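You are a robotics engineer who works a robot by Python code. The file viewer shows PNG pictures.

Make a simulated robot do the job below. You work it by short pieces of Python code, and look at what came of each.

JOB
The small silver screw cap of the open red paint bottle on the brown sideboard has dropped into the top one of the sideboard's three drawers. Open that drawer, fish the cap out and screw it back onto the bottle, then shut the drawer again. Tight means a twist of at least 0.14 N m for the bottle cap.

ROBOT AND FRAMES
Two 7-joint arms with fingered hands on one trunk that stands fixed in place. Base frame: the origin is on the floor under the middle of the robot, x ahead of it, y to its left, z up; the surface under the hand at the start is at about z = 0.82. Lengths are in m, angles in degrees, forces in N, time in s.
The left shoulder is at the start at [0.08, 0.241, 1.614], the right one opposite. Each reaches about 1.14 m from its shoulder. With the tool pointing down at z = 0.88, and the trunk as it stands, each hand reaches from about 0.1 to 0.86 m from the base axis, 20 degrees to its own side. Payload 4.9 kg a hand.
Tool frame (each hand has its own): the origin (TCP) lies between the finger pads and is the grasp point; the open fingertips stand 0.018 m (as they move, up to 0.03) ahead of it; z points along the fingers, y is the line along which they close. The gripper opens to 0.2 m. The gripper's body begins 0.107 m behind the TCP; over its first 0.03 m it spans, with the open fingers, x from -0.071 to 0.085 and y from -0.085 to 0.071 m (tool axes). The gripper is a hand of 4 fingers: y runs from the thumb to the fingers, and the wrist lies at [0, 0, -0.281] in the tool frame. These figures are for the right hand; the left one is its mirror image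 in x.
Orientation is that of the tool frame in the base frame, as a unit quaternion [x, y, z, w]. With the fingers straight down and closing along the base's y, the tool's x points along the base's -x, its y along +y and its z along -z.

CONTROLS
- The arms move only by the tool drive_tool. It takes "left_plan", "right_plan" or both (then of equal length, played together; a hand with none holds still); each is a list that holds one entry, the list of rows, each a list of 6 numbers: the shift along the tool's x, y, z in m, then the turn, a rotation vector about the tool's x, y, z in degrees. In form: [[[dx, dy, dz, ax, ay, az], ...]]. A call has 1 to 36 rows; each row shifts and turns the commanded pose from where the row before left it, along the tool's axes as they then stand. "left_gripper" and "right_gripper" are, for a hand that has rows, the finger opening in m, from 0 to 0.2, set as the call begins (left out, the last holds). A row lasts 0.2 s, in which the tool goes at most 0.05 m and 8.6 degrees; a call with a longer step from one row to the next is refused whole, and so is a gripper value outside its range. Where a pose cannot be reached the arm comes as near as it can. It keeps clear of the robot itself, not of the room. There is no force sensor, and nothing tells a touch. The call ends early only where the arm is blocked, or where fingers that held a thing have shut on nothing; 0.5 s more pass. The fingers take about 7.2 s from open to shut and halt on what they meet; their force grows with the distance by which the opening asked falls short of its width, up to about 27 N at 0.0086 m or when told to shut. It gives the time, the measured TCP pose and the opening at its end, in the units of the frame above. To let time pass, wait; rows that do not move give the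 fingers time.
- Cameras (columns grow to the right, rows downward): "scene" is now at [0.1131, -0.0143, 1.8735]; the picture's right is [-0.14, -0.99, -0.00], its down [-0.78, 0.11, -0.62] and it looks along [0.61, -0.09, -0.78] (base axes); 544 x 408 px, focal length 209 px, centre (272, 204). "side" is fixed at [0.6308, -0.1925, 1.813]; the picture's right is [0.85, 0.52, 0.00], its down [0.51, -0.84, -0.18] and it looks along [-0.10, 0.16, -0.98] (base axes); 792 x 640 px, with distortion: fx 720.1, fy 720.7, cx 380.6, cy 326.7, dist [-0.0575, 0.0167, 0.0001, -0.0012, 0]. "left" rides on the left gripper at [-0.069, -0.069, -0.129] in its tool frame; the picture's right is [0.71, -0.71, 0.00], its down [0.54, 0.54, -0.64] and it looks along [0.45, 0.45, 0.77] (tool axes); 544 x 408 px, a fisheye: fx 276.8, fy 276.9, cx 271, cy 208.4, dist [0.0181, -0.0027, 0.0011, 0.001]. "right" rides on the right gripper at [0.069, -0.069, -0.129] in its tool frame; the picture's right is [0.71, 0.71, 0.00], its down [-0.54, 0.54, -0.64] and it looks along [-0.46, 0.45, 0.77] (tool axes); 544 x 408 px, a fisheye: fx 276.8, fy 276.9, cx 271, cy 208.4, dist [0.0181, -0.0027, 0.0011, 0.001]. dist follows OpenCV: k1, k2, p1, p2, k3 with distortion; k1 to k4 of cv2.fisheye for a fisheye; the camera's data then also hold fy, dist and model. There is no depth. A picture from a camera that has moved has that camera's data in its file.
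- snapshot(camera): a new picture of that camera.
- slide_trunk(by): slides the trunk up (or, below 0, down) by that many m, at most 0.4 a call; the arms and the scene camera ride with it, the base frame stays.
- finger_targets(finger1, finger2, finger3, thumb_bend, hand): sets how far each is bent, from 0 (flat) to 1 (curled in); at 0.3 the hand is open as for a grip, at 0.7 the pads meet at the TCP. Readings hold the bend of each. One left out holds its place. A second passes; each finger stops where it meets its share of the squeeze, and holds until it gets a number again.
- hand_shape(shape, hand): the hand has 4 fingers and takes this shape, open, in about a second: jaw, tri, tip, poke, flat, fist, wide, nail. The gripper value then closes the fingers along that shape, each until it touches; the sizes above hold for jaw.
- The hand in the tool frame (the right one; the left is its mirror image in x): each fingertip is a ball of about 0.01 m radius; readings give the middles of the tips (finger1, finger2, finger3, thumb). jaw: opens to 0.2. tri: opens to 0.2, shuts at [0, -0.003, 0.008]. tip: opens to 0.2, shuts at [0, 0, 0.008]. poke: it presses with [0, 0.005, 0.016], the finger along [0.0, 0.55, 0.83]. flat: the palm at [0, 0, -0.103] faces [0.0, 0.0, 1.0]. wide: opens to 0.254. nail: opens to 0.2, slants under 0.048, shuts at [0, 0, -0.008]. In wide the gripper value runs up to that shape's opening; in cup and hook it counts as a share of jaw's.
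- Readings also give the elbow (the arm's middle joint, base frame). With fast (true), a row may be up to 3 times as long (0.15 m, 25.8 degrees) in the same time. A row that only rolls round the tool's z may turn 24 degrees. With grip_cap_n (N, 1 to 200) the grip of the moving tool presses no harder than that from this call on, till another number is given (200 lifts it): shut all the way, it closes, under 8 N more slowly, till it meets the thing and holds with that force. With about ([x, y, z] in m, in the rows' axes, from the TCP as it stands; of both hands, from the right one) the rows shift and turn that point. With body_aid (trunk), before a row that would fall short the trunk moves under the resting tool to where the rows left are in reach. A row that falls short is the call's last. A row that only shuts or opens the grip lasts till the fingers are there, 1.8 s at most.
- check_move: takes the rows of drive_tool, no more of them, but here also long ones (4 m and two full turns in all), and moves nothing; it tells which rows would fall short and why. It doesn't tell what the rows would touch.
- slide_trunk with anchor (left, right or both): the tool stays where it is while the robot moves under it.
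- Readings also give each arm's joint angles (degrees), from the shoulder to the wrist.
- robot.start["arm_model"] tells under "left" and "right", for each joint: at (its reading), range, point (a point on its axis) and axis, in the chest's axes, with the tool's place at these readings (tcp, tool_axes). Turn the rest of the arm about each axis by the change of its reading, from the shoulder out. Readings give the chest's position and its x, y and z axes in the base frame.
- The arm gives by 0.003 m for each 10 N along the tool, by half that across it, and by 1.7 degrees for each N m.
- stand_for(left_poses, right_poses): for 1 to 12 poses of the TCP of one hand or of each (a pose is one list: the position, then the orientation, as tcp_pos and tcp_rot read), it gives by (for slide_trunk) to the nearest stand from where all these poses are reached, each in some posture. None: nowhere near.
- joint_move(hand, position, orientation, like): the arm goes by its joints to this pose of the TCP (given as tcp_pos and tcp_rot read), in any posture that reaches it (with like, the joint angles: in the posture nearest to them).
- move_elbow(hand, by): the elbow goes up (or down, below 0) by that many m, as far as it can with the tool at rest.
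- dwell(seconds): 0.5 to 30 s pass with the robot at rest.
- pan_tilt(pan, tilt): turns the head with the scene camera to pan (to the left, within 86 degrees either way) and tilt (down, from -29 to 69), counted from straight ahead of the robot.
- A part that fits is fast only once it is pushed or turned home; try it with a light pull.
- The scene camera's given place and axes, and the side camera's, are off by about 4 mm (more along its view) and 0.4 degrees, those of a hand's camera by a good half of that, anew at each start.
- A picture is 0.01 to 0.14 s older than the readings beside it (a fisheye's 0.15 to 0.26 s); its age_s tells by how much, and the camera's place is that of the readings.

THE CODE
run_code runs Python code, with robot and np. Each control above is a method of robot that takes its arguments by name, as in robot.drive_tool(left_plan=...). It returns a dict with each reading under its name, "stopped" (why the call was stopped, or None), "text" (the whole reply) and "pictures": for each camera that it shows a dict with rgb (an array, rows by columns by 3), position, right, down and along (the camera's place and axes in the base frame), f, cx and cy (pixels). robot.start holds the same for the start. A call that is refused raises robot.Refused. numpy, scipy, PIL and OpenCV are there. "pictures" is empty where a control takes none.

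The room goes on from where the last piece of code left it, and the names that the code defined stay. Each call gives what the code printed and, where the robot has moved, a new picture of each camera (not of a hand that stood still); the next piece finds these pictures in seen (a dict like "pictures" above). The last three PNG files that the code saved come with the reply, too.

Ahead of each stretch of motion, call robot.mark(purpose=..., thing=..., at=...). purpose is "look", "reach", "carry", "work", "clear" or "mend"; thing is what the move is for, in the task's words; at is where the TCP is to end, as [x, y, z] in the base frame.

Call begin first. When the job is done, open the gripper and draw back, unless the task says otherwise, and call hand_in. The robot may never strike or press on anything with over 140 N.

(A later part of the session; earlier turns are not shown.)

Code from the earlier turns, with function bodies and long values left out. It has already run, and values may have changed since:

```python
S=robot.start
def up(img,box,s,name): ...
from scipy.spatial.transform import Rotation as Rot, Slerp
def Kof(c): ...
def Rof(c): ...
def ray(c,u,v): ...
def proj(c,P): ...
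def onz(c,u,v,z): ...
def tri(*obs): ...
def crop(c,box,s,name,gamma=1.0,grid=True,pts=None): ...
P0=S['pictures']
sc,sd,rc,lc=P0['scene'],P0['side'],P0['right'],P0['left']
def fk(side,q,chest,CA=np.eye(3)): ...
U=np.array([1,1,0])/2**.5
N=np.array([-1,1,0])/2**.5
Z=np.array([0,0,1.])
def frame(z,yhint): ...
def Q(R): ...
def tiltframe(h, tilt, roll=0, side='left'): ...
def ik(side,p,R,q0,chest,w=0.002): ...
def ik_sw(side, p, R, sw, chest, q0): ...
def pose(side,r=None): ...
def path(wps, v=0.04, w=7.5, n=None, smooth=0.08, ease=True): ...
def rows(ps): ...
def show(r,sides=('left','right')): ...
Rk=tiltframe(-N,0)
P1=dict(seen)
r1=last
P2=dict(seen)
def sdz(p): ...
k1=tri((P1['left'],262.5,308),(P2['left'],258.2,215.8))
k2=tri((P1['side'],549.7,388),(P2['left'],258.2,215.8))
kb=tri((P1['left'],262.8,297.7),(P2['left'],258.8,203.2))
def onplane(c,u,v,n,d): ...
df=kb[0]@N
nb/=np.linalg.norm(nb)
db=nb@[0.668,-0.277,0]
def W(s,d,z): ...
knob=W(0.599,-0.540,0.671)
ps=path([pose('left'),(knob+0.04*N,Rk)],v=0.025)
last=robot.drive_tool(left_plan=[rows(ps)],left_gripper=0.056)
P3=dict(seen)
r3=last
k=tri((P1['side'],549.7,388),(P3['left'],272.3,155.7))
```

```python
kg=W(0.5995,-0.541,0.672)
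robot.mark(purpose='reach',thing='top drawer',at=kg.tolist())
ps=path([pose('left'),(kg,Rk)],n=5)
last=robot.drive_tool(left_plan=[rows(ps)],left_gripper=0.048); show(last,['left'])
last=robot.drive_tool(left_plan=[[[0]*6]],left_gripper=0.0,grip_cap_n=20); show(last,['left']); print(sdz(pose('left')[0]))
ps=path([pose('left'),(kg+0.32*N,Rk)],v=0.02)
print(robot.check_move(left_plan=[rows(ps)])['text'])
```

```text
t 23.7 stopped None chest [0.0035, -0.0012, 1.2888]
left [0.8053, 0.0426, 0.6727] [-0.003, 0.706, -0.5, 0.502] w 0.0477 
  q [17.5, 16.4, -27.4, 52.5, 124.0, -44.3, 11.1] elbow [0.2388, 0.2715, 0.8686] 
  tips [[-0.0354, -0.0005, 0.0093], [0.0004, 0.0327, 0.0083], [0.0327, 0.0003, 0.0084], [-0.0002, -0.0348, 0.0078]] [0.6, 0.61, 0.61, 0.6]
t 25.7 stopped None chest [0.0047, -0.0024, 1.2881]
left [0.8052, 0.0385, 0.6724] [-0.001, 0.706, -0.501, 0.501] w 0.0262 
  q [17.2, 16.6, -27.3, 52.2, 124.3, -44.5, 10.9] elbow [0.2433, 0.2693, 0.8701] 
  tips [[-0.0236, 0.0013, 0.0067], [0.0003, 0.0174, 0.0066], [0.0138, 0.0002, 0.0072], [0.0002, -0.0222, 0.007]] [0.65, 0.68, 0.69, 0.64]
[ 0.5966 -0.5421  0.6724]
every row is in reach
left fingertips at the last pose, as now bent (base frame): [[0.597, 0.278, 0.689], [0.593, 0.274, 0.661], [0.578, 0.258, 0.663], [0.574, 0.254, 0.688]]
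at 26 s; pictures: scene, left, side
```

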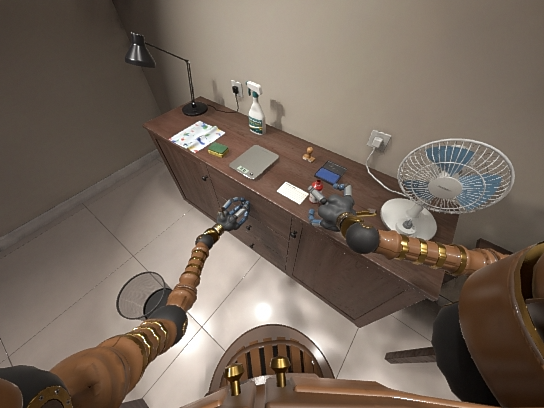

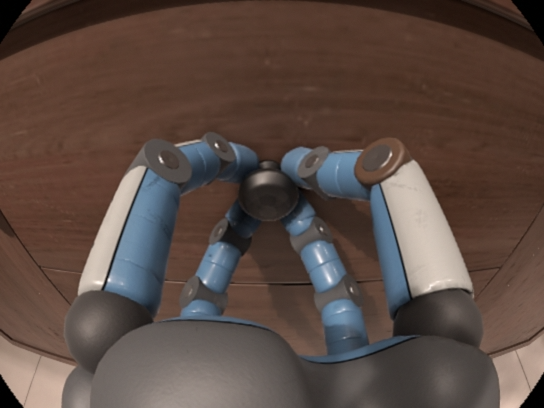

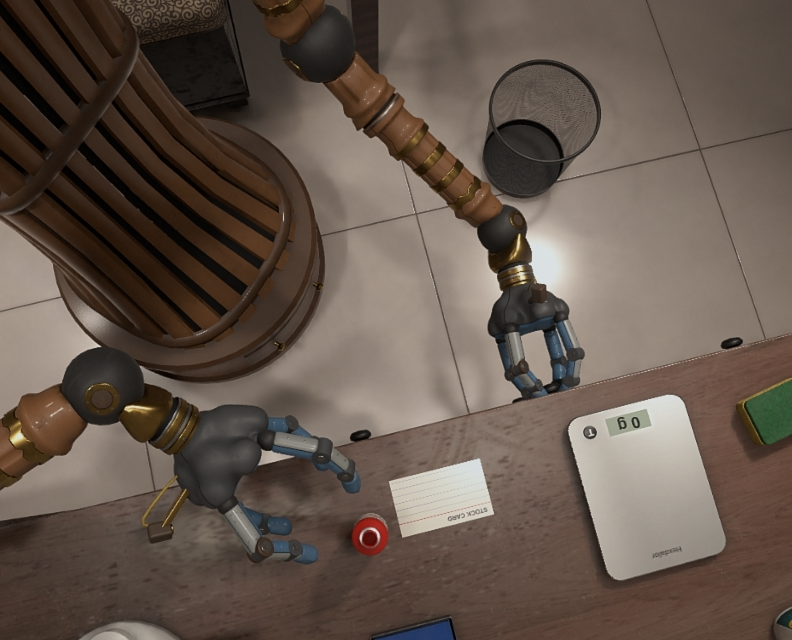

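```python
p,R=pose('left'); kg0=p.copy()
robot.mark(purpose='work',thing='top drawer',at=(p+0.24*N).tolist())
ps=path([(p,R),(p+0.24*N,R)],v=0.018)
last=robot.drive_tool(left_plan=[rows(ps)]); show(last,['left']); print(sdz(pose('left')[0]))
```

```text
t 29.3 stopped None chest [0.0044, -0.0023, 1.288]
left [0.6378, 0.208, 0.6724] [-0.001, 0.707, -0.501, 0.499] w 0.0259 
  q [40.8, -3.5, -14.6, 75.4, 95.4, -72.1, 26.0] elbow [0.0944, 0.2424, 0.8397] 
  tips [[-0.0238, -0.0007, 0.0073], [-0.0005, 0.0156, 0.0067], [0.0155, 0.0, 0.0065], [0.0002, -0.0222, 0.007]] [0.65, 0.68, 0.69, 0.64]
[ 0.5981 -0.3039  0.6724]
at 29 s; pictures: scene, left, side
```

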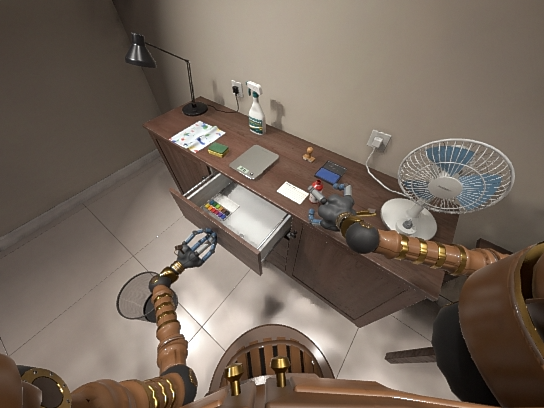

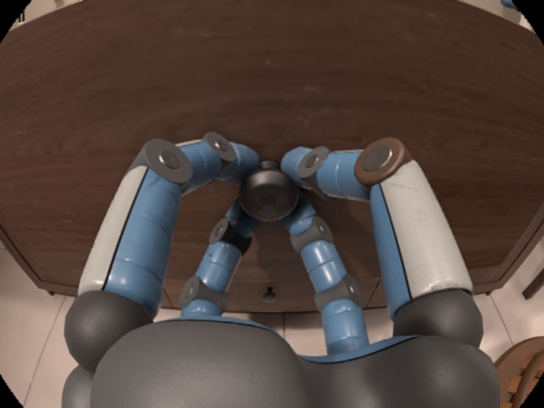

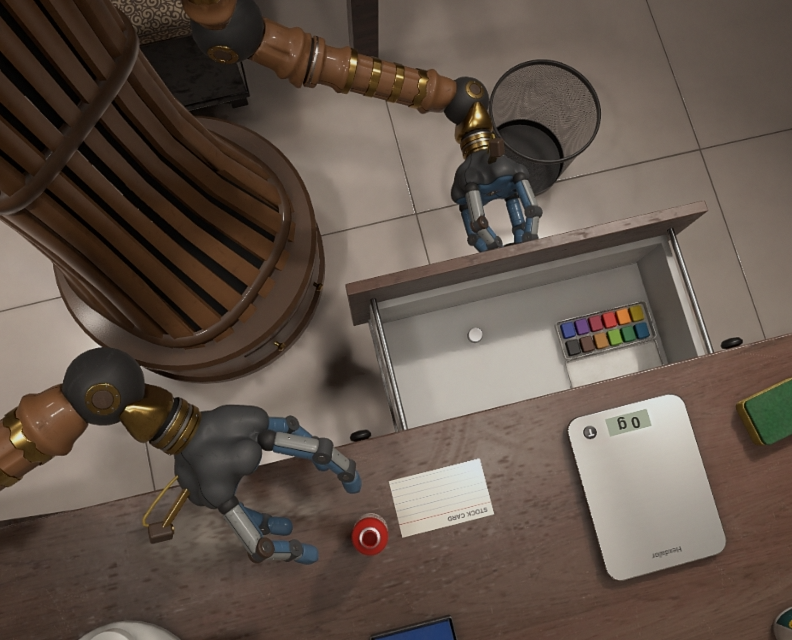

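```python
P4=dict(seen); r4=last
crop(P4['side'],(450,310,500,360),16,'a.png')
crop(P4['side'],(335,190,735,440),3,'b.png')
crop(P4['scene'],(160,160,310,285),8,'c.png')
for z in (0.57,0.59,0.61,0.65): print(z,'cap',onz(P4['side'],475.5,334.5,z),sdz(onz(P4['side'],475.5,334.5,z)),'floorfront',sdz(onz(P4['side'],470,302,z)),sdz(onz(P4['side'],636,263,z)))
for uv in [(346,285),(349,295),(704,202),(707,210)]: print(uv,sdz(onz(P4['side'],*uv,0.789)))
```

```text
0.57 cap [0.66   0.0788 0.57  ] [ 0.5224 -0.4109  0.57  ] floorfront [ 0.5279 -0.3523  0.57  ] [ 0.8382 -0.3527  0.57  ]
0.59 cap [0.6595 0.0744 0.59  ] [ 0.519  -0.4137  0.59  ] floorfront [ 0.5244 -0.356   0.59  ] [ 0.8297 -0.3564  0.59  ]
0.61 cap [0.659  0.0701 0.61  ] [ 0.5156 -0.4165  0.61  ] floorfront [ 0.5209 -0.3597  0.61  ] [ 0.8212 -0.3601  0.61  ]
0.65 cap [0.6581 0.0613 0.65  ] [ 0.5087 -0.422   0.65  ] floorfront [ 0.5139 -0.3671  0.65  ] [ 0.8042 -0.3675  0.65  ]
(346, 285) [ 0.3195 -0.3259  0.789 ]
(349, 295) [ 0.3204 -0.3415  0.789 ]
(704, 202) [ 0.8761 -0.3258  0.789 ]
(707, 210) [ 0.8765 -0.3389  0.789 ]
at 29 s; pictures: a.png, b.png, c.png
```

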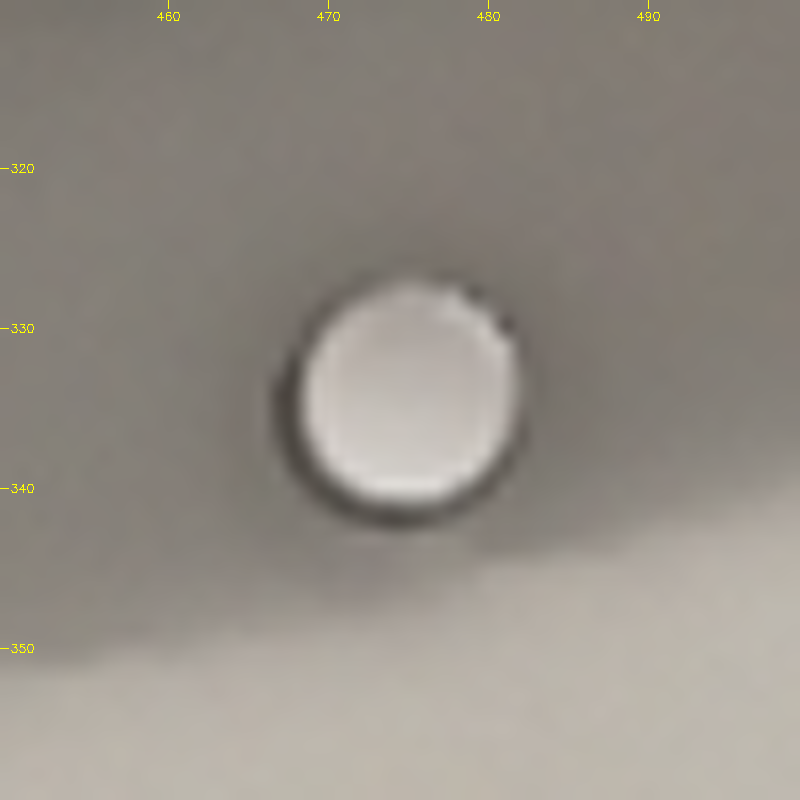

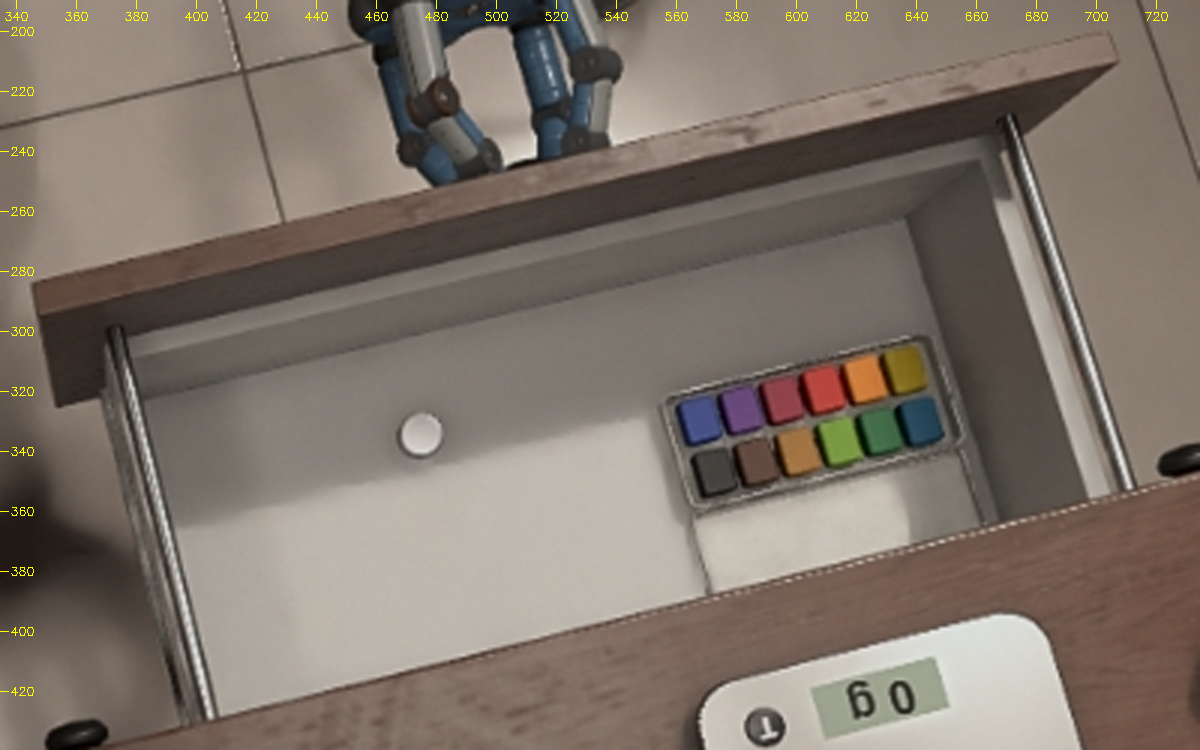

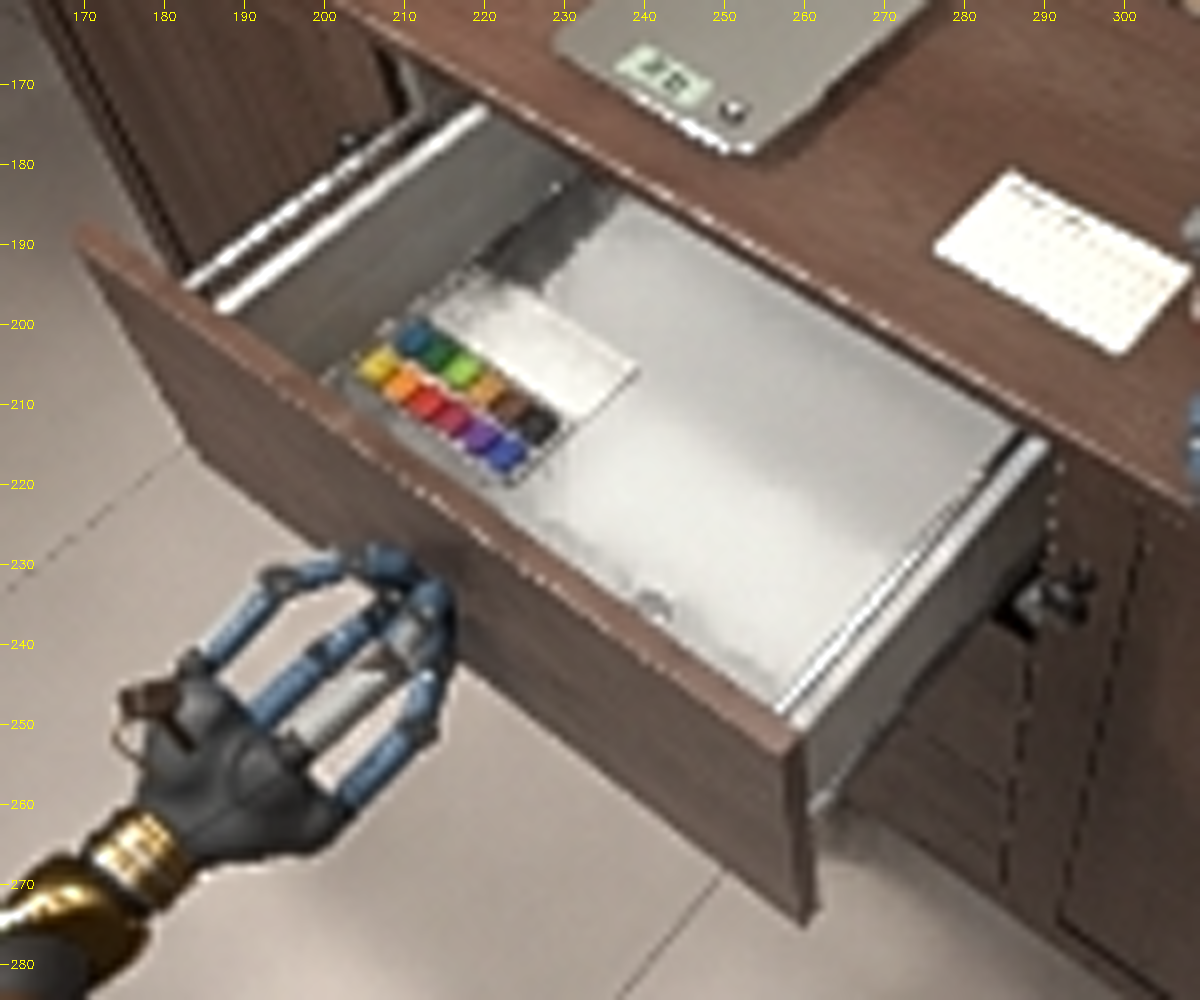

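```python
s4,c4=P4['side'],P4['scene']
for nm,a,b in [('cap',(475.2,334.2),(241.3,234.8)),('blue',(568,329.3),(222.7,216.5)),('black',(572.5,346.5),(227,212.7)),('teal',(641.5,330),(211,201.7)),('red',(609,319.3),(212.8,209.7)),('frontR',(346,284.5),(257.3,254)),('frontL',(703,201),(169,189.7)),('card',(401.7,537.3),(308.5,193.3)),('card2',(388.3,480.5),(299.5,203.8)),('card3',(494,514),(286,180.7)),('wallL',(665,241),(187,198)),('railL',(670,229),(183,195.3))]:
    k=tri((s4,*a),(c4,*b)); print(nm,k,sdz(k[0]))
crop(P3['side'],(470,230,610,400),6,'a.png')
crop(P4['side'],(430,110,570,270),6,'b.png')
crop(P1['side'],(480,60,660,300),4,'c.png')
def totool(side,r,P):
    p,R=pose(side,r); return (np.array(P)-p)@R
for r,P,uvs in ((r4,P4,[(167,161),(377,158),(218,144),(313,160)]),(r3,P3,[(148,146),(402,144),(201,128),(333,144)]),(r1,P1,[(138,140),(415,138),(192,124),(345,133)]),(S,P0,[(90,124),(453,123),(114,72),(432,72)])):
    p,R=pose('left',r)
    for i,uv in enumerate(uvs):
        n=R[:,1] if i%2==0 else R[:,0]
        print(r['left_gripper_width'],totool('left',r,onplane(P['left'],*uv,n,n@p-0.012)))
```

```text
cap (array([0.6578, 0.0658, 0.6287]), [0.0004, 0.0004]) [ 0.5117 -0.4186  0.6287]
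blue (array([0.7882, 0.1582, 0.6224]), [0.0013, 0.0013]) [ 0.6692 -0.4455  0.6224]
black (array([0.8083, 0.135 , 0.6254]), [0.0007, 0.0007]) [ 0.667  -0.4761  0.6254]
teal (array([0.8947, 0.2215, 0.6296]), [0.0024, 0.0024]) [ 0.7893 -0.476   0.6296]
red (array([0.8396, 0.2105, 0.625 ]), [0.0026, 0.0026]) [ 0.7425 -0.4448  0.625 ]
frontR (array([ 0.4592, -0.0064,  0.807 ]), [0.0007, 0.0007]) [ 0.3202 -0.3293  0.807 ]
frontL (array([0.8431, 0.3771, 0.8115]), [0.0002, 0.0002]) [ 0.8628 -0.3295  0.8115]
card (array([ 0.7071, -0.2642,  0.8352]), [0.0004, 0.0004]) [ 0.3132 -0.6868  0.8352]
card2 (array([ 0.6537, -0.2105,  0.8349]), [0.0003, 0.0003]) [ 0.3134 -0.6111  0.8349]
card3 (array([ 0.7949, -0.1758,  0.8409]), [0.0012, 0.0012]) [ 0.4377 -0.6864  0.8409]
wallL (array([0.8326, 0.3149, 0.7537]), [0.004, 0.004]) [ 0.8114 -0.3661  0.7537]
railL (array([0.8251, 0.3225, 0.7837]), [0.0029, 0.0029]) [ 0.8114 -0.3554  0.7837]
0.0259 [-0.0621 -0.012  -0.0491]
0.0259 [-0.012  -0.0628 -0.048 ]
0.0259 [-0.0463 -0.012  -0.0152]
0.0259 [-0.012  -0.0382 -0.0202]
0.056 [-0.0718 -0.012  -0.0513]
0.056 [-0.012  -0.0727 -0.0506]
0.056 [-0.0582 -0.012  -0.0162]
0.056 [-0.012  -0.0492 -0.02  ]
0.0711 [-0.0741 -0.012  -0.0507]
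0.0711 [-0.012  -0.0775 -0.0537]
0.0711 [-0.0608 -0.012  -0.0171]
0.0711 [-0.012  -0.0571 -0.0213]
0.1997 [-0.0911 -0.012  -0.0593]
0.1997 [-0.012  -0.0913 -0.0592]
0.1997 [-0.1037 -0.012  -0.0228]
0.1997 [-0.012  -0.1043 -0.0251]
at 29 s; pictures: a.png, b.png, c.png
```

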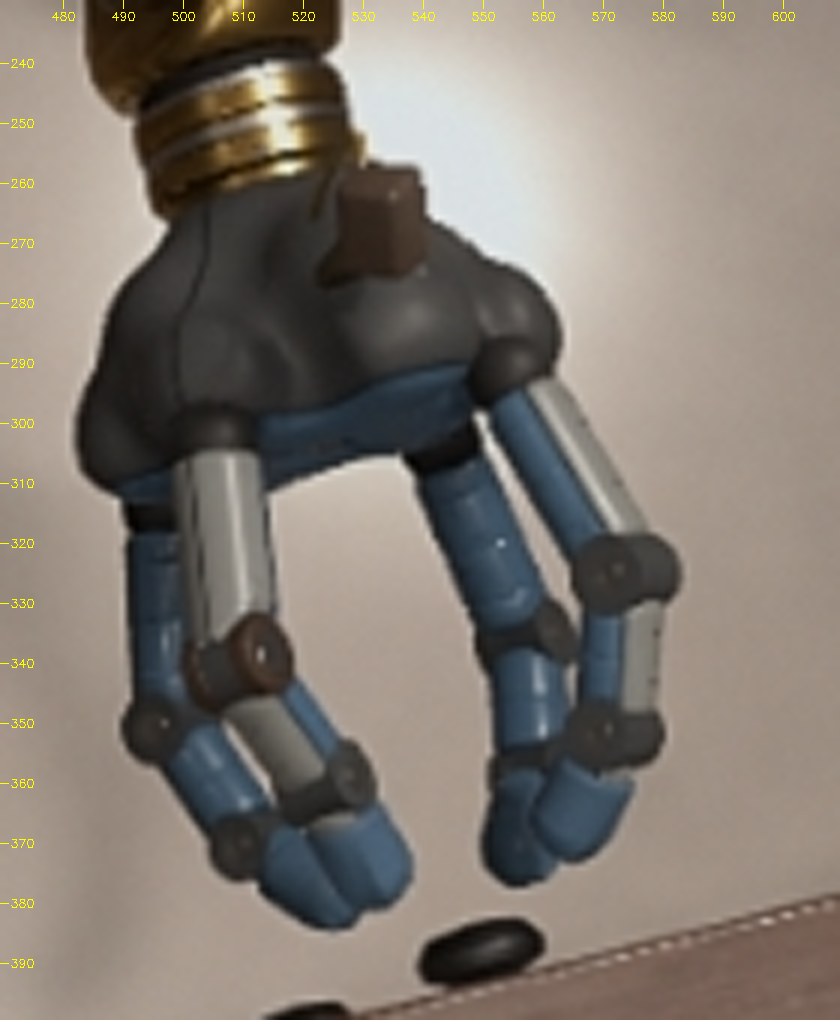

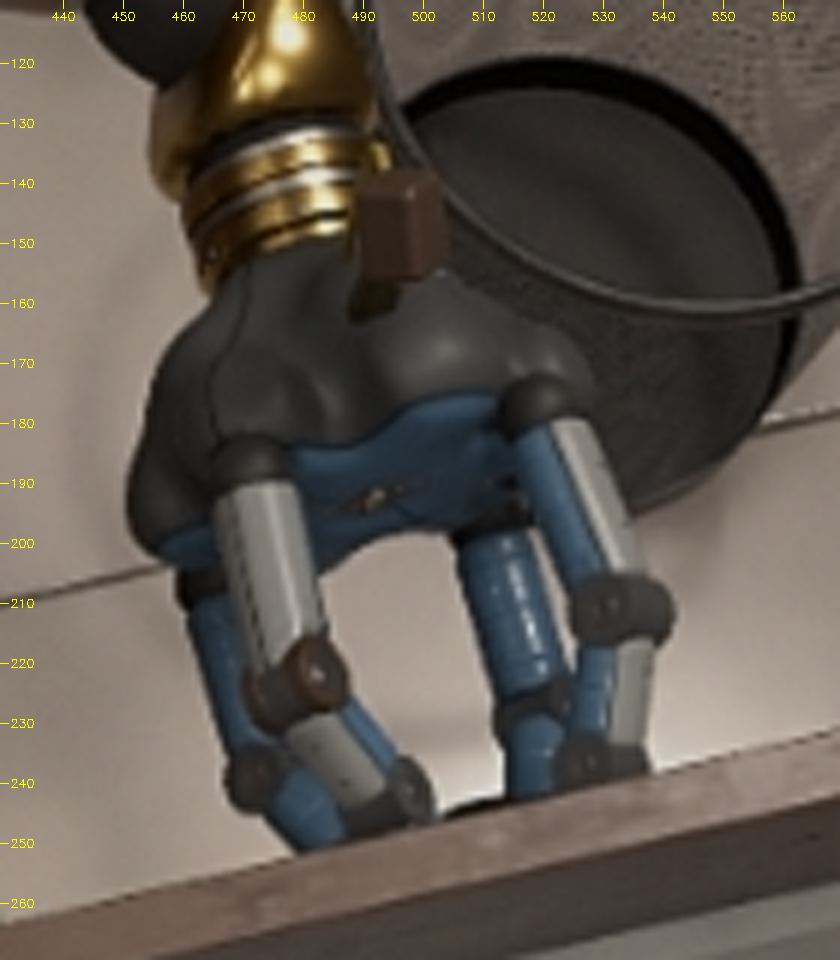

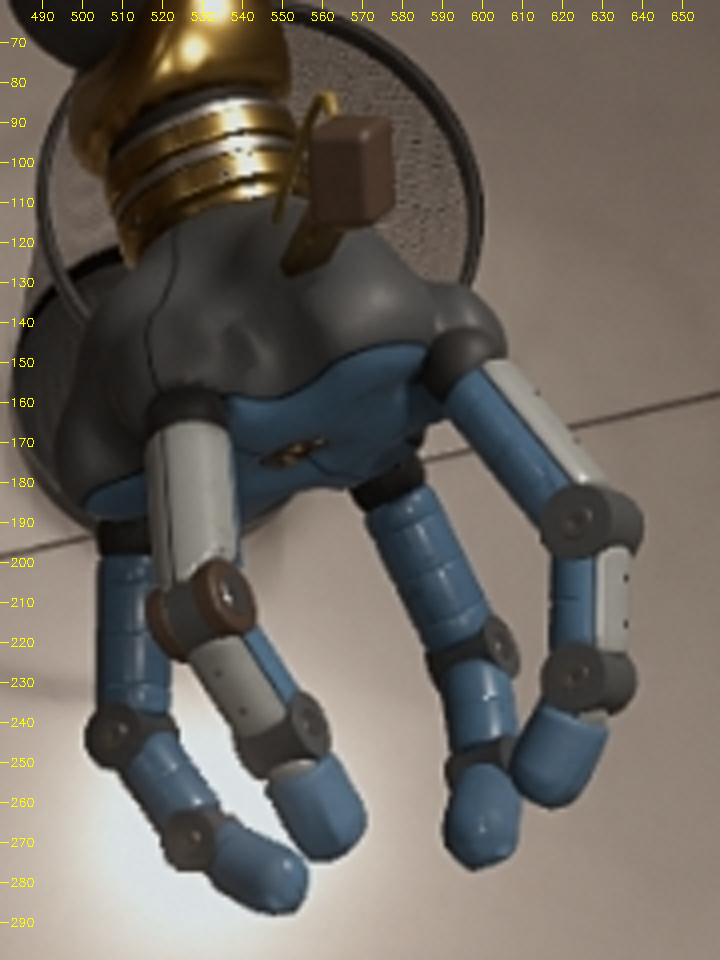

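```python
def handpts(side,w):
    r=0.01+w/2; kr=np.interp(w,[0.0,0.026,0.056,0.071,0.11,0.2],[0.054,0.0625,0.072,0.076,0.084,0.091]); dr=np.interp(w,[0,0.026,0.056,0.071,0.2],[0.03,0.043,0.054,0.059,0.104])
    ch_=np.array([[0.055,-0.11],[kr,-0.051],[dr,-0.018],[r,0.008]]); L=[]
    for a,b in zip(ch_[:-1],ch_[1:]):
        for t in np.linspace(0,1,5): L.append(a+(b-a)*t)
    P=[];rad=[]
    for dx,dy in ((1,0),(0,1),(-1,0),(0,-1)):
        for rr,z in L: P.append([dx*rr,dy*rr,z]); rad.append(0.012 if z<0 else 0.01)
        P.append([dx*0.047,dy*0.047,-0.128]); rad.append(0.026)
    P+=[[0,0,-0.14],[0,0,-0.19],[0,0,-0.235],[0,0,-0.281],[0.073*(1 if side=='right' else -1),-0.073,-0.138]]; rad+=[0.045,0.035,0.035,0.05,0.018]
    return np.array(P),np.array(rad)
def boxd(P,lo,hi):
    X=np.c_[P@U,P@N,P[:,2]]; return np.linalg.norm(np.maximum(np.maximum(np.array(lo)-X,X-np.array(hi)),0),axis=1)
BOX={'panel':([0.315,-0.345,0.553],[0.885,-0.325,0.79]),'wall':([0.34,-0.359,0.57],[0.86,-0.34,0.735]),'board':([-0.25,-1.05,0],[1.46,-0.55,0.821])}
def clear(side,ps,w):
    H,rad=handpts(side,w)
    for p,R in ps:
        Wp=p+H@R.T; print(sdz(p).round(3),{k:round(float((boxd(Wp,*b)-rad).min()),3) for k,b in BOX.items()})
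def lean(R,deg): # lean the wrist toward the sideboard
    return Rot.from_rotvec(U*np.radians(deg)).as_matrix()@R
Rc=tiltframe(-U,90); print(Rc@np.array([-0.069,-0.069,0]),lean(Rc,5)[:,2])
p,R=pose('left')
Rc5=lean(Rc,4)
sl=Slerp([0,1],Rot.from_matrix([R,Rc5]))
wl=[(p,R),(p+0.045*N,R),(W(0.585,-0.25,0.79),sl(0.3).as_matrix()),(W(0.55,-0.31,0.865),sl(0.65).as_matrix()),(W(0.52,-0.425,0.835),sl(0.97).as_matrix()),(W(0.516,-0.44,0.73),Rc5)]
ps=path(wl,v=0.03,smooth=0.04); clear('left',ps,0.044); rw=np.array(rows(ps)); print(len(rw),np.linalg.norm(rw[:,:3],axis=1).max(),np.linalg.norm(rw[:,3:],axis=1).max())
print(robot.check_move(left_plan=[rows(ps)])['text'])
```

```text
[-0.069 -0.069  0.   ] [-0.0616  0.0616 -0.9962]
[ 0.598 -0.304  0.672] {'panel': 0.003, 'wall': 0.018, 'board': 0.228}
[ 0.598 -0.294  0.673] {'panel': 0.013, 'wall': 0.028, 'board': 0.238}
[ 0.598 -0.276  0.676] {'panel': 0.03, 'wall': 0.045, 'board': 0.255}
[ 0.596 -0.261  0.689] {'panel': 0.043, 'wall': 0.058, 'board': 0.268}
[ 0.594 -0.256  0.71 ] {'panel': 0.045, 'wall': 0.06, 'board': 0.27}
[ 0.591 -0.254  0.733] {'panel': 0.044, 'wall': 0.063, 'board': 0.269}
[ 0.589 -0.253  0.757] {'panel': 0.043, 'wall': 0.068, 'board': 0.268}
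[ 0.585 -0.253  0.779] {'panel': 0.041, 'wall': 0.072, 'board': 0.265}
[ 0.581 -0.258  0.797] {'panel': 0.041, 'wall': 0.075, 'board': 0.258}
[ 0.575 -0.267  0.811] {'panel': 0.038, 'wall': 0.077, 'board': 0.247}
[ 0.569 -0.277  0.824] {'panel': 0.031, 'wall': 0.08, 'board': 0.236}
[ 0.563 -0.287  0.837] {'panel': 0.031, 'wall': 0.087, 'board': 0.226}
[ 0.557 -0.298  0.849] {'panel': 0.038, 'wall': 0.095, 'board': 0.216}
[ 0.551 -0.311  0.858] {'panel': 0.046, 'wall': 0.102, 'board': 0.205}
[ 0.546 -0.328  0.859] {'panel': 0.042, 'wall': 0.099, 'board': 0.187}
[ 0.54  -0.349  0.855] {'panel': 0.036, 'wall': 0.092, 'board': 0.164}
[ 0.534 -0.371  0.849] {'panel': 0.033, 'wall': 0.088, 'board': 0.141}
[ 0.529 -0.392  0.843] {'panel': 0.036, 'wall': 0.086, 'board': 0.117}
[ 0.524 -0.412  0.834] {'panel': 0.044, 'wall': 0.084, 'board': 0.095}
[ 0.52  -0.424  0.817] {'panel': 0.047, 'wall': 0.075, 'board': 0.075}
[ 0.518 -0.431  0.791] {'panel': 0.043, 'wall': 0.059, 'board': 0.058}
[ 0.517 -0.435  0.762] {'panel': 0.038, 'wall': 0.046, 'board': 0.051}
[ 0.516 -0.439  0.74 ] {'panel': 0.037, 'wall': 0.04, 'board': 0.048}
[ 0.516 -0.44   0.73 ] {'panel': 0.038, 'wall': 0.038, 'board': 0.046}
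23 0.029267956949537835 7.3840195826764985
every row is in reach
left fingertips at the last pose, as now bent (base frame): [[0.674, 0.035, 0.722], [0.69, 0.058, 0.723], [0.674, 0.073, 0.724], [0.652, 0.057, 0.724]]
at 29 s; pictures: scene, side
```

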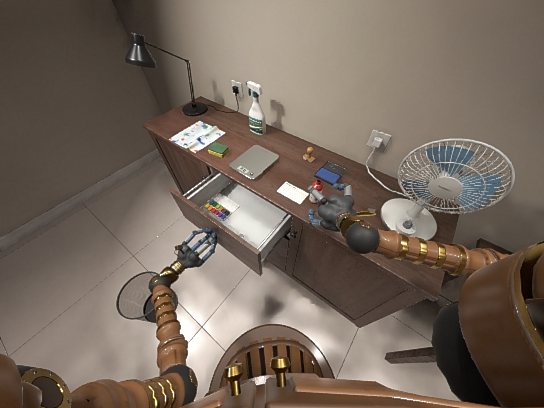

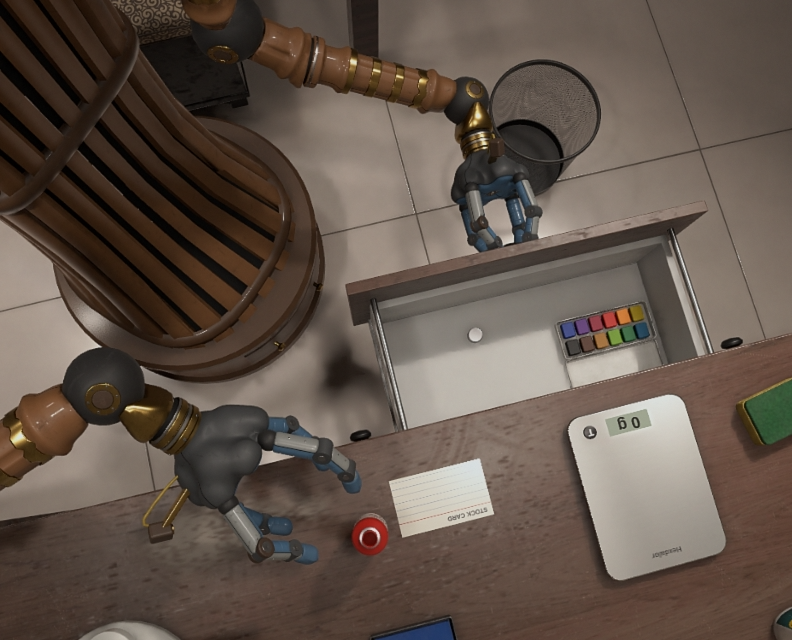

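```python
kg1=pose('left')[0].copy()
robot.mark(purpose='clear',thing='top drawer',at=(kg1+0.045*N).tolist())
last=robot.drive_tool(left_plan=[[[0]*6]],left_gripper=0.044); show(last,['left'])
assert last['left_gripper_width']>0.04
wl[0]=pose('left'); ps=path(wl,v=0.03,smooth=0.04)
robot.mark(purpose='reach',thing='silver screw cap',at=W(0.516,-0.417,0.61).tolist())
last=robot.drive_tool(left_plan=[rows(ps)]); show(last); print(sdz(pose('left')[0]))
```

```text
t 30.8 stopped None chest [0.0028, -0.0015, 1.2881]
left [0.6356, 0.2133, 0.6735] [-0.002, 0.706, -0.499, 0.502] w 0.0454 
  q [41.2, -3.7, -14.2, 75.8, 95.3, -72.5, 26.2] elbow [0.0938, 0.2398, 0.8388] 
  tips [[-0.0324, 0.0002, 0.0083], [0.0001, 0.0324, 0.008], [0.0318, -0.0001, 0.0087], [-0.0007, -0.0319, 0.0081]] [0.61, 0.61, 0.61, 0.61]
t 35.8 stopped None chest [0.0054, -0.0034, 1.2876]
left [0.6766, 0.0531, 0.7306] [0.707, 0.706, -0.001, -0.034] w 0.0449 
  q [24.6, 48.2, -76.2, 83.9, 47.2, -99.8, 51.6] elbow [0.4062, 0.3452, 0.9952] 
  tips [[-0.0324, 0.0002, 0.0083], [0.0001, 0.0324, 0.008], [0.0318, -0.0001, 0.0087], [0.0001, -0.0314, 0.0075]] [0.61, 0.61, 0.61, 0.61]
right [0.5869, -0.2774, 0.9226] [-0.331, 0.8, -0.193, 0.461] w 0.1101 
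  q [85.7, 67.1, -125.9, 144.3, -9.6, -69.6, -57.6] elbow [0.1436, -0.6403, 1.0917] 
  tips [[0.0654, 0.0003, 0.0078], [0.0003, 0.0647, 0.0081], [-0.0637, -0.0002, 0.0082], [-0.0005, -0.0649, 0.0084]] [0.48, 0.48, 0.48, 0.48]
[ 0.516  -0.4409  0.7306]
at 36 s; pictures: scene, left, side
```

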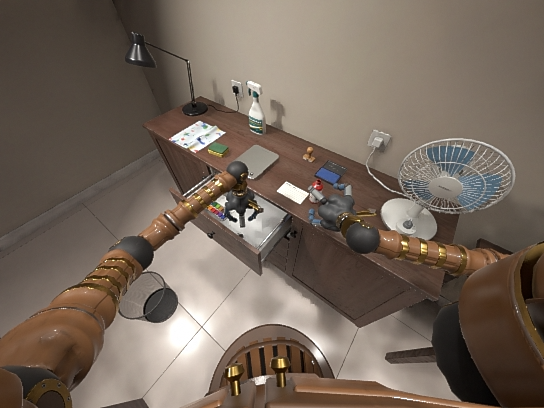

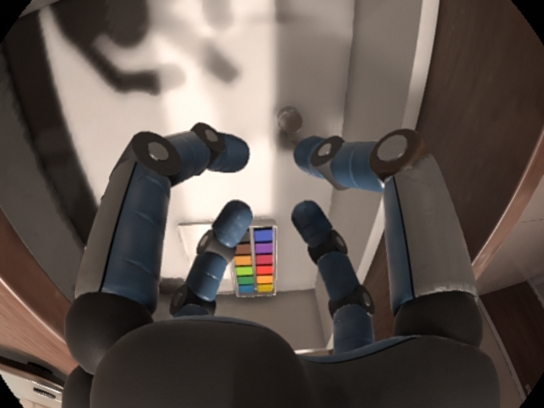

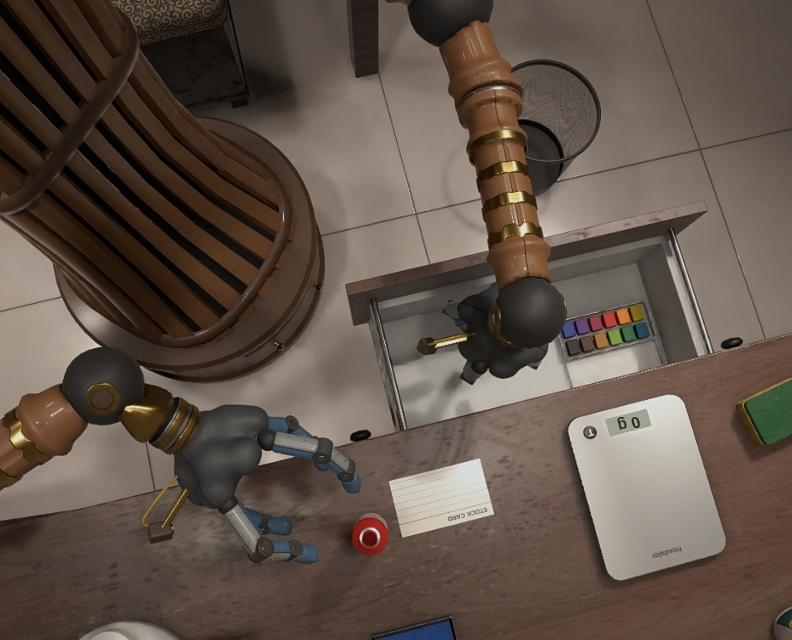

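```python
P5=dict(seen); r5=last; l5=P5['left']
crop(l5,(260,90,320,150),14,'a.png')
crop(l5,(220,210,340,310),8,'b.png')
crop(l5,(320,0,470,140),7,'c.png')
for nm,a,b in [('blue',(568,329.3),(263,235.5)),('red',(609,319.3),(264.3,270)),('teal',(641.5,330),(246.3,289)),('corner',(636,263),(314,289))]:
    k=tri((s4,*a),(l5,*b)); print(nm,k,sdz(k[0]))
```

```text
blue (array([0.7892, 0.1627, 0.6065]), [0.0013, 0.0013]) [ 0.6731 -0.443   0.6065]
red (array([0.8415, 0.2154, 0.606 ]), [0.0015, 0.0015]) [ 0.7473 -0.4427  0.606 ]
teal (array([0.8987, 0.2292, 0.605 ]), [0.0019, 0.0019]) [ 0.7975 -0.4734  0.605 ]
corner (array([0.8368, 0.3335, 0.5947]), [0.0013, 0.0013]) [ 0.8275 -0.3559  0.5947]
at 36 s; pictures: a.png, b.png, c.png
```

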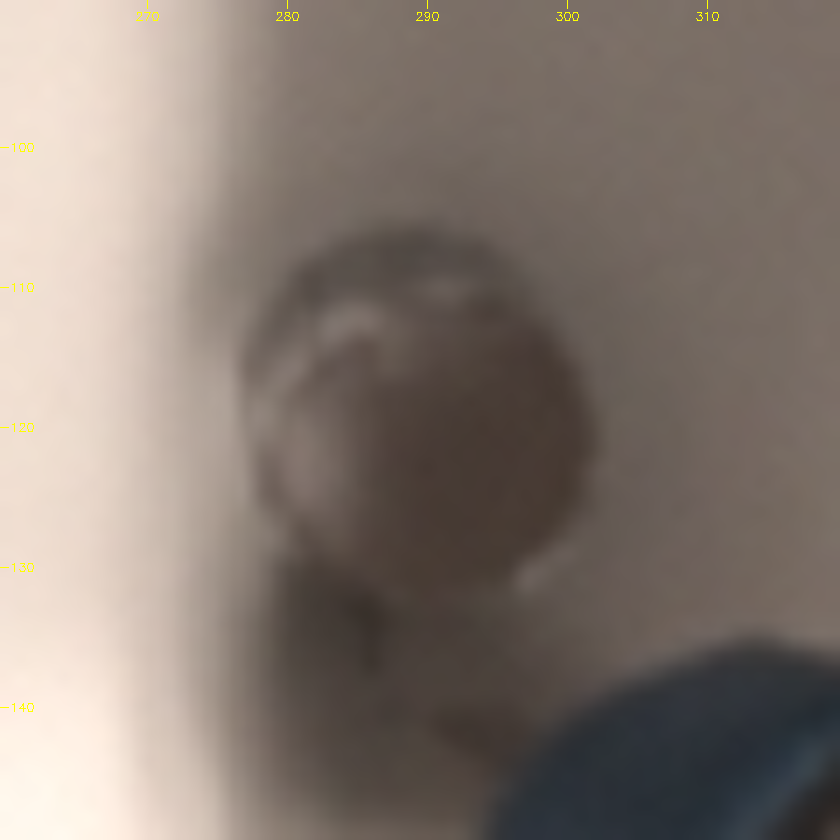

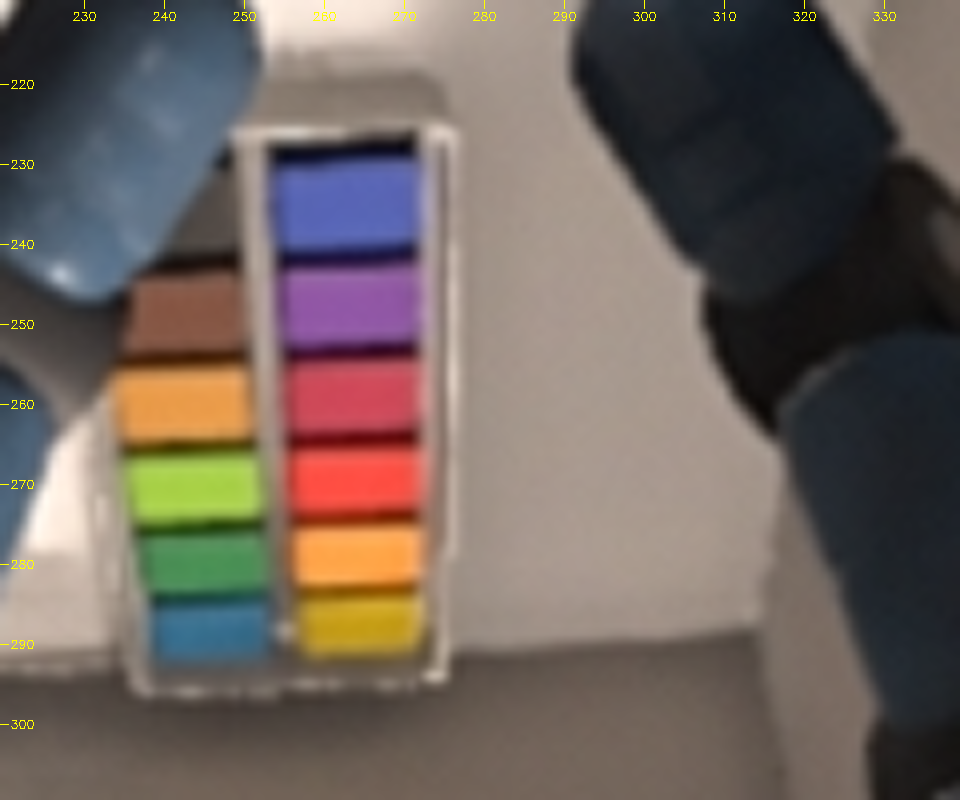

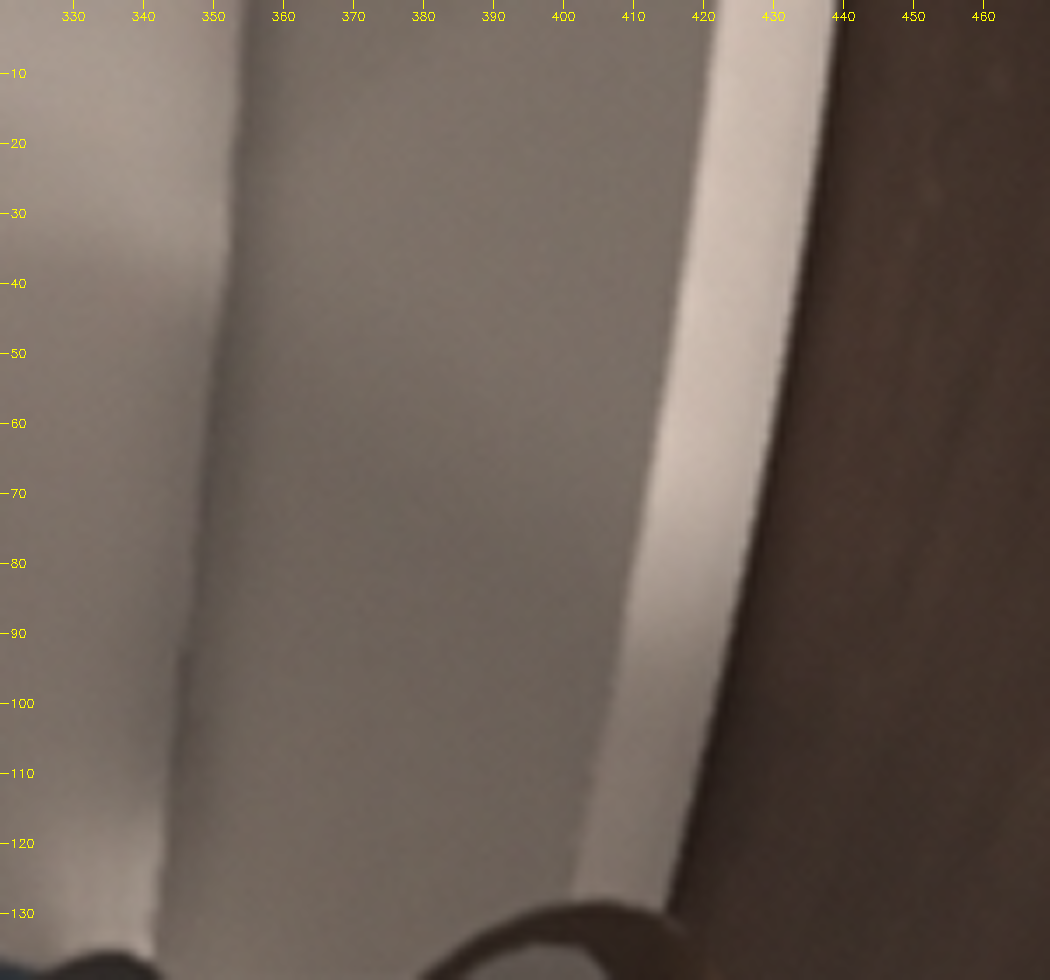

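```python
ct=onz(l5,290,121,0.611); cb=onz(l5,288,116.5,0.594); print(sdz(ct),sdz(cb),sdz(onz(s4,475.2,334.2,0.611)))
wf=onz(l5,343.5,118,0.594); print('wall foot',sdz(wf),'wall top',sdz(onplane(l5,404,115,N,wf@N)))
print('dia',24/276.8*np.linalg.norm(ct-l5['position']))
capp=(ct+cb)/2
tgt=np.array([capp[0],capp[1],0.606])-0.045*Rc5[:,2]-0.002*N
ps=path([pose('left'),(tgt,Rc5)],v=0.02); clear('left',ps[-3:],0.038)
assert abs(capp@N+0.416)<0.005
last=robot.drive_tool(left_plan=[rows(ps)],left_gripper=0.037); show(last,['left']); print(sdz(pose('left')[0]))
```

```text
[ 0.5167 -0.4134  0.611 ] [ 0.5185 -0.4131  0.594 ] [ 0.515 -0.416  0.611]
wall foot [ 0.5197 -0.3542  0.594 ] wall top [ 0.4711 -0.3542  0.7081]
dia 0.023375581312549798
[ 0.517 -0.423  0.668] {'panel': 0.023, 'wall': 0.009, 'board': 0.059}
[ 0.517 -0.42   0.656] {'panel': 0.02, 'wall': 0.006, 'board': 0.062}
[ 0.518 -0.418  0.651] {'panel': 0.018, 'wall': 0.004, 'board': 0.064}
t 37.4 stopped None chest [0.0053, -0.0033, 1.288]
left [0.6627, 0.0699, 0.6485] [0.707, 0.707, 0.002, -0.038] w 0.0369 
  q [26.8, 43.8, -80.2, 79.1, 43.0, -92.9, 48.6] elbow [0.3766, 0.3441, 0.9726] 
  tips [[-0.028, -0.0006, 0.0086], [0.0004, 0.0274, 0.0085], [0.0278, -0.0003, 0.0074], [-0.0001, -0.0281, 0.0081]] [0.63, 0.63, 0.63, 0.63]
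[ 0.518  -0.4192  0.6485]
at 37 s; pictures: scene, left, side
```

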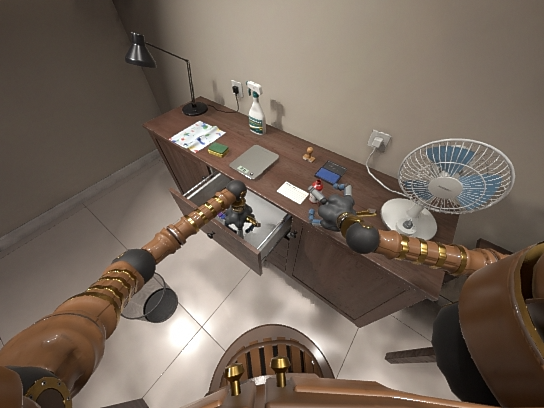

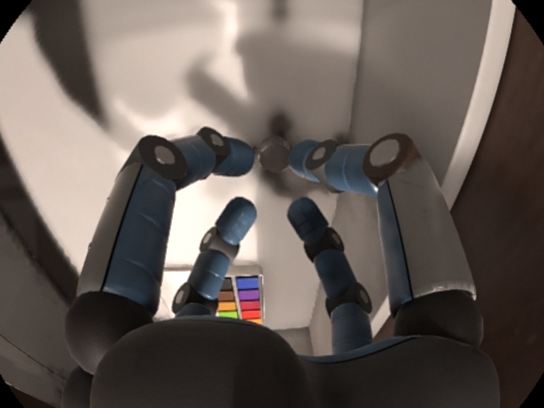

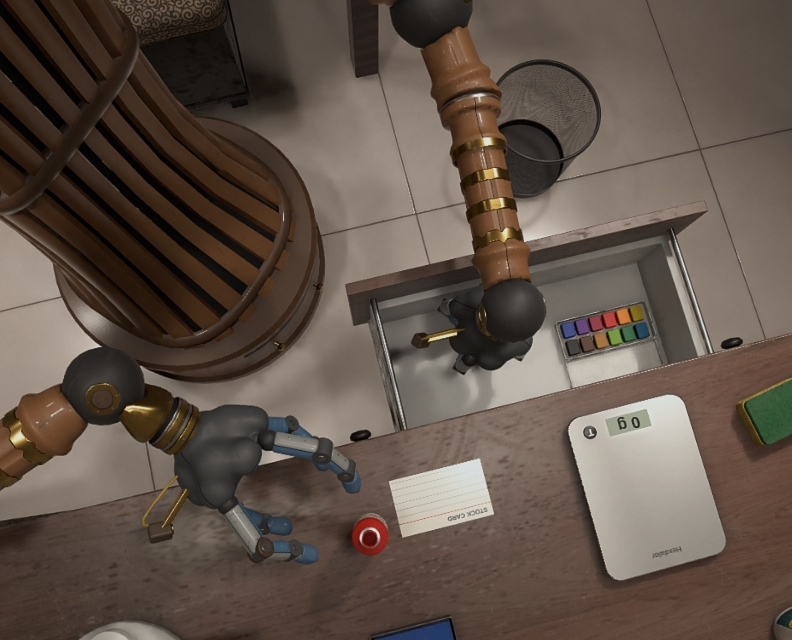

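```python
P6=dict(seen); r6=last; l6=P6['left']
def circ(c,r,ax=Z,n=36):
    ax=np.array(ax,float); a=np.cross(ax,[1,0.1,0]); a/=np.linalg.norm(a); b=np.cross(ax,a)
    return np.array([c+r*(np.cos(t)*a+np.sin(t)*b) for t in np.linspace(0,2*np.pi,n,endpoint=False)])
cc=np.array([capp[0],capp[1],0.594])
crop(l6,(240,120,310,190),13,'a.png',gamma=0.7,pts=proj(l6,np.r_[circ(cc,0.0117),circ(cc+0.017*Z,0.0117)]))
crop(l6,(220,255,340,345),8,'b.png',gamma=0.7)
crop(l6,(200,120,340,260),7,'c.png',gamma=0.7,pts=proj(l6,pose('left')[0]+np.array(last['left_fingertips'])@pose('left')[1].T))
```

```text
at 37 s; pictures: a.png, b.png, c.png
```

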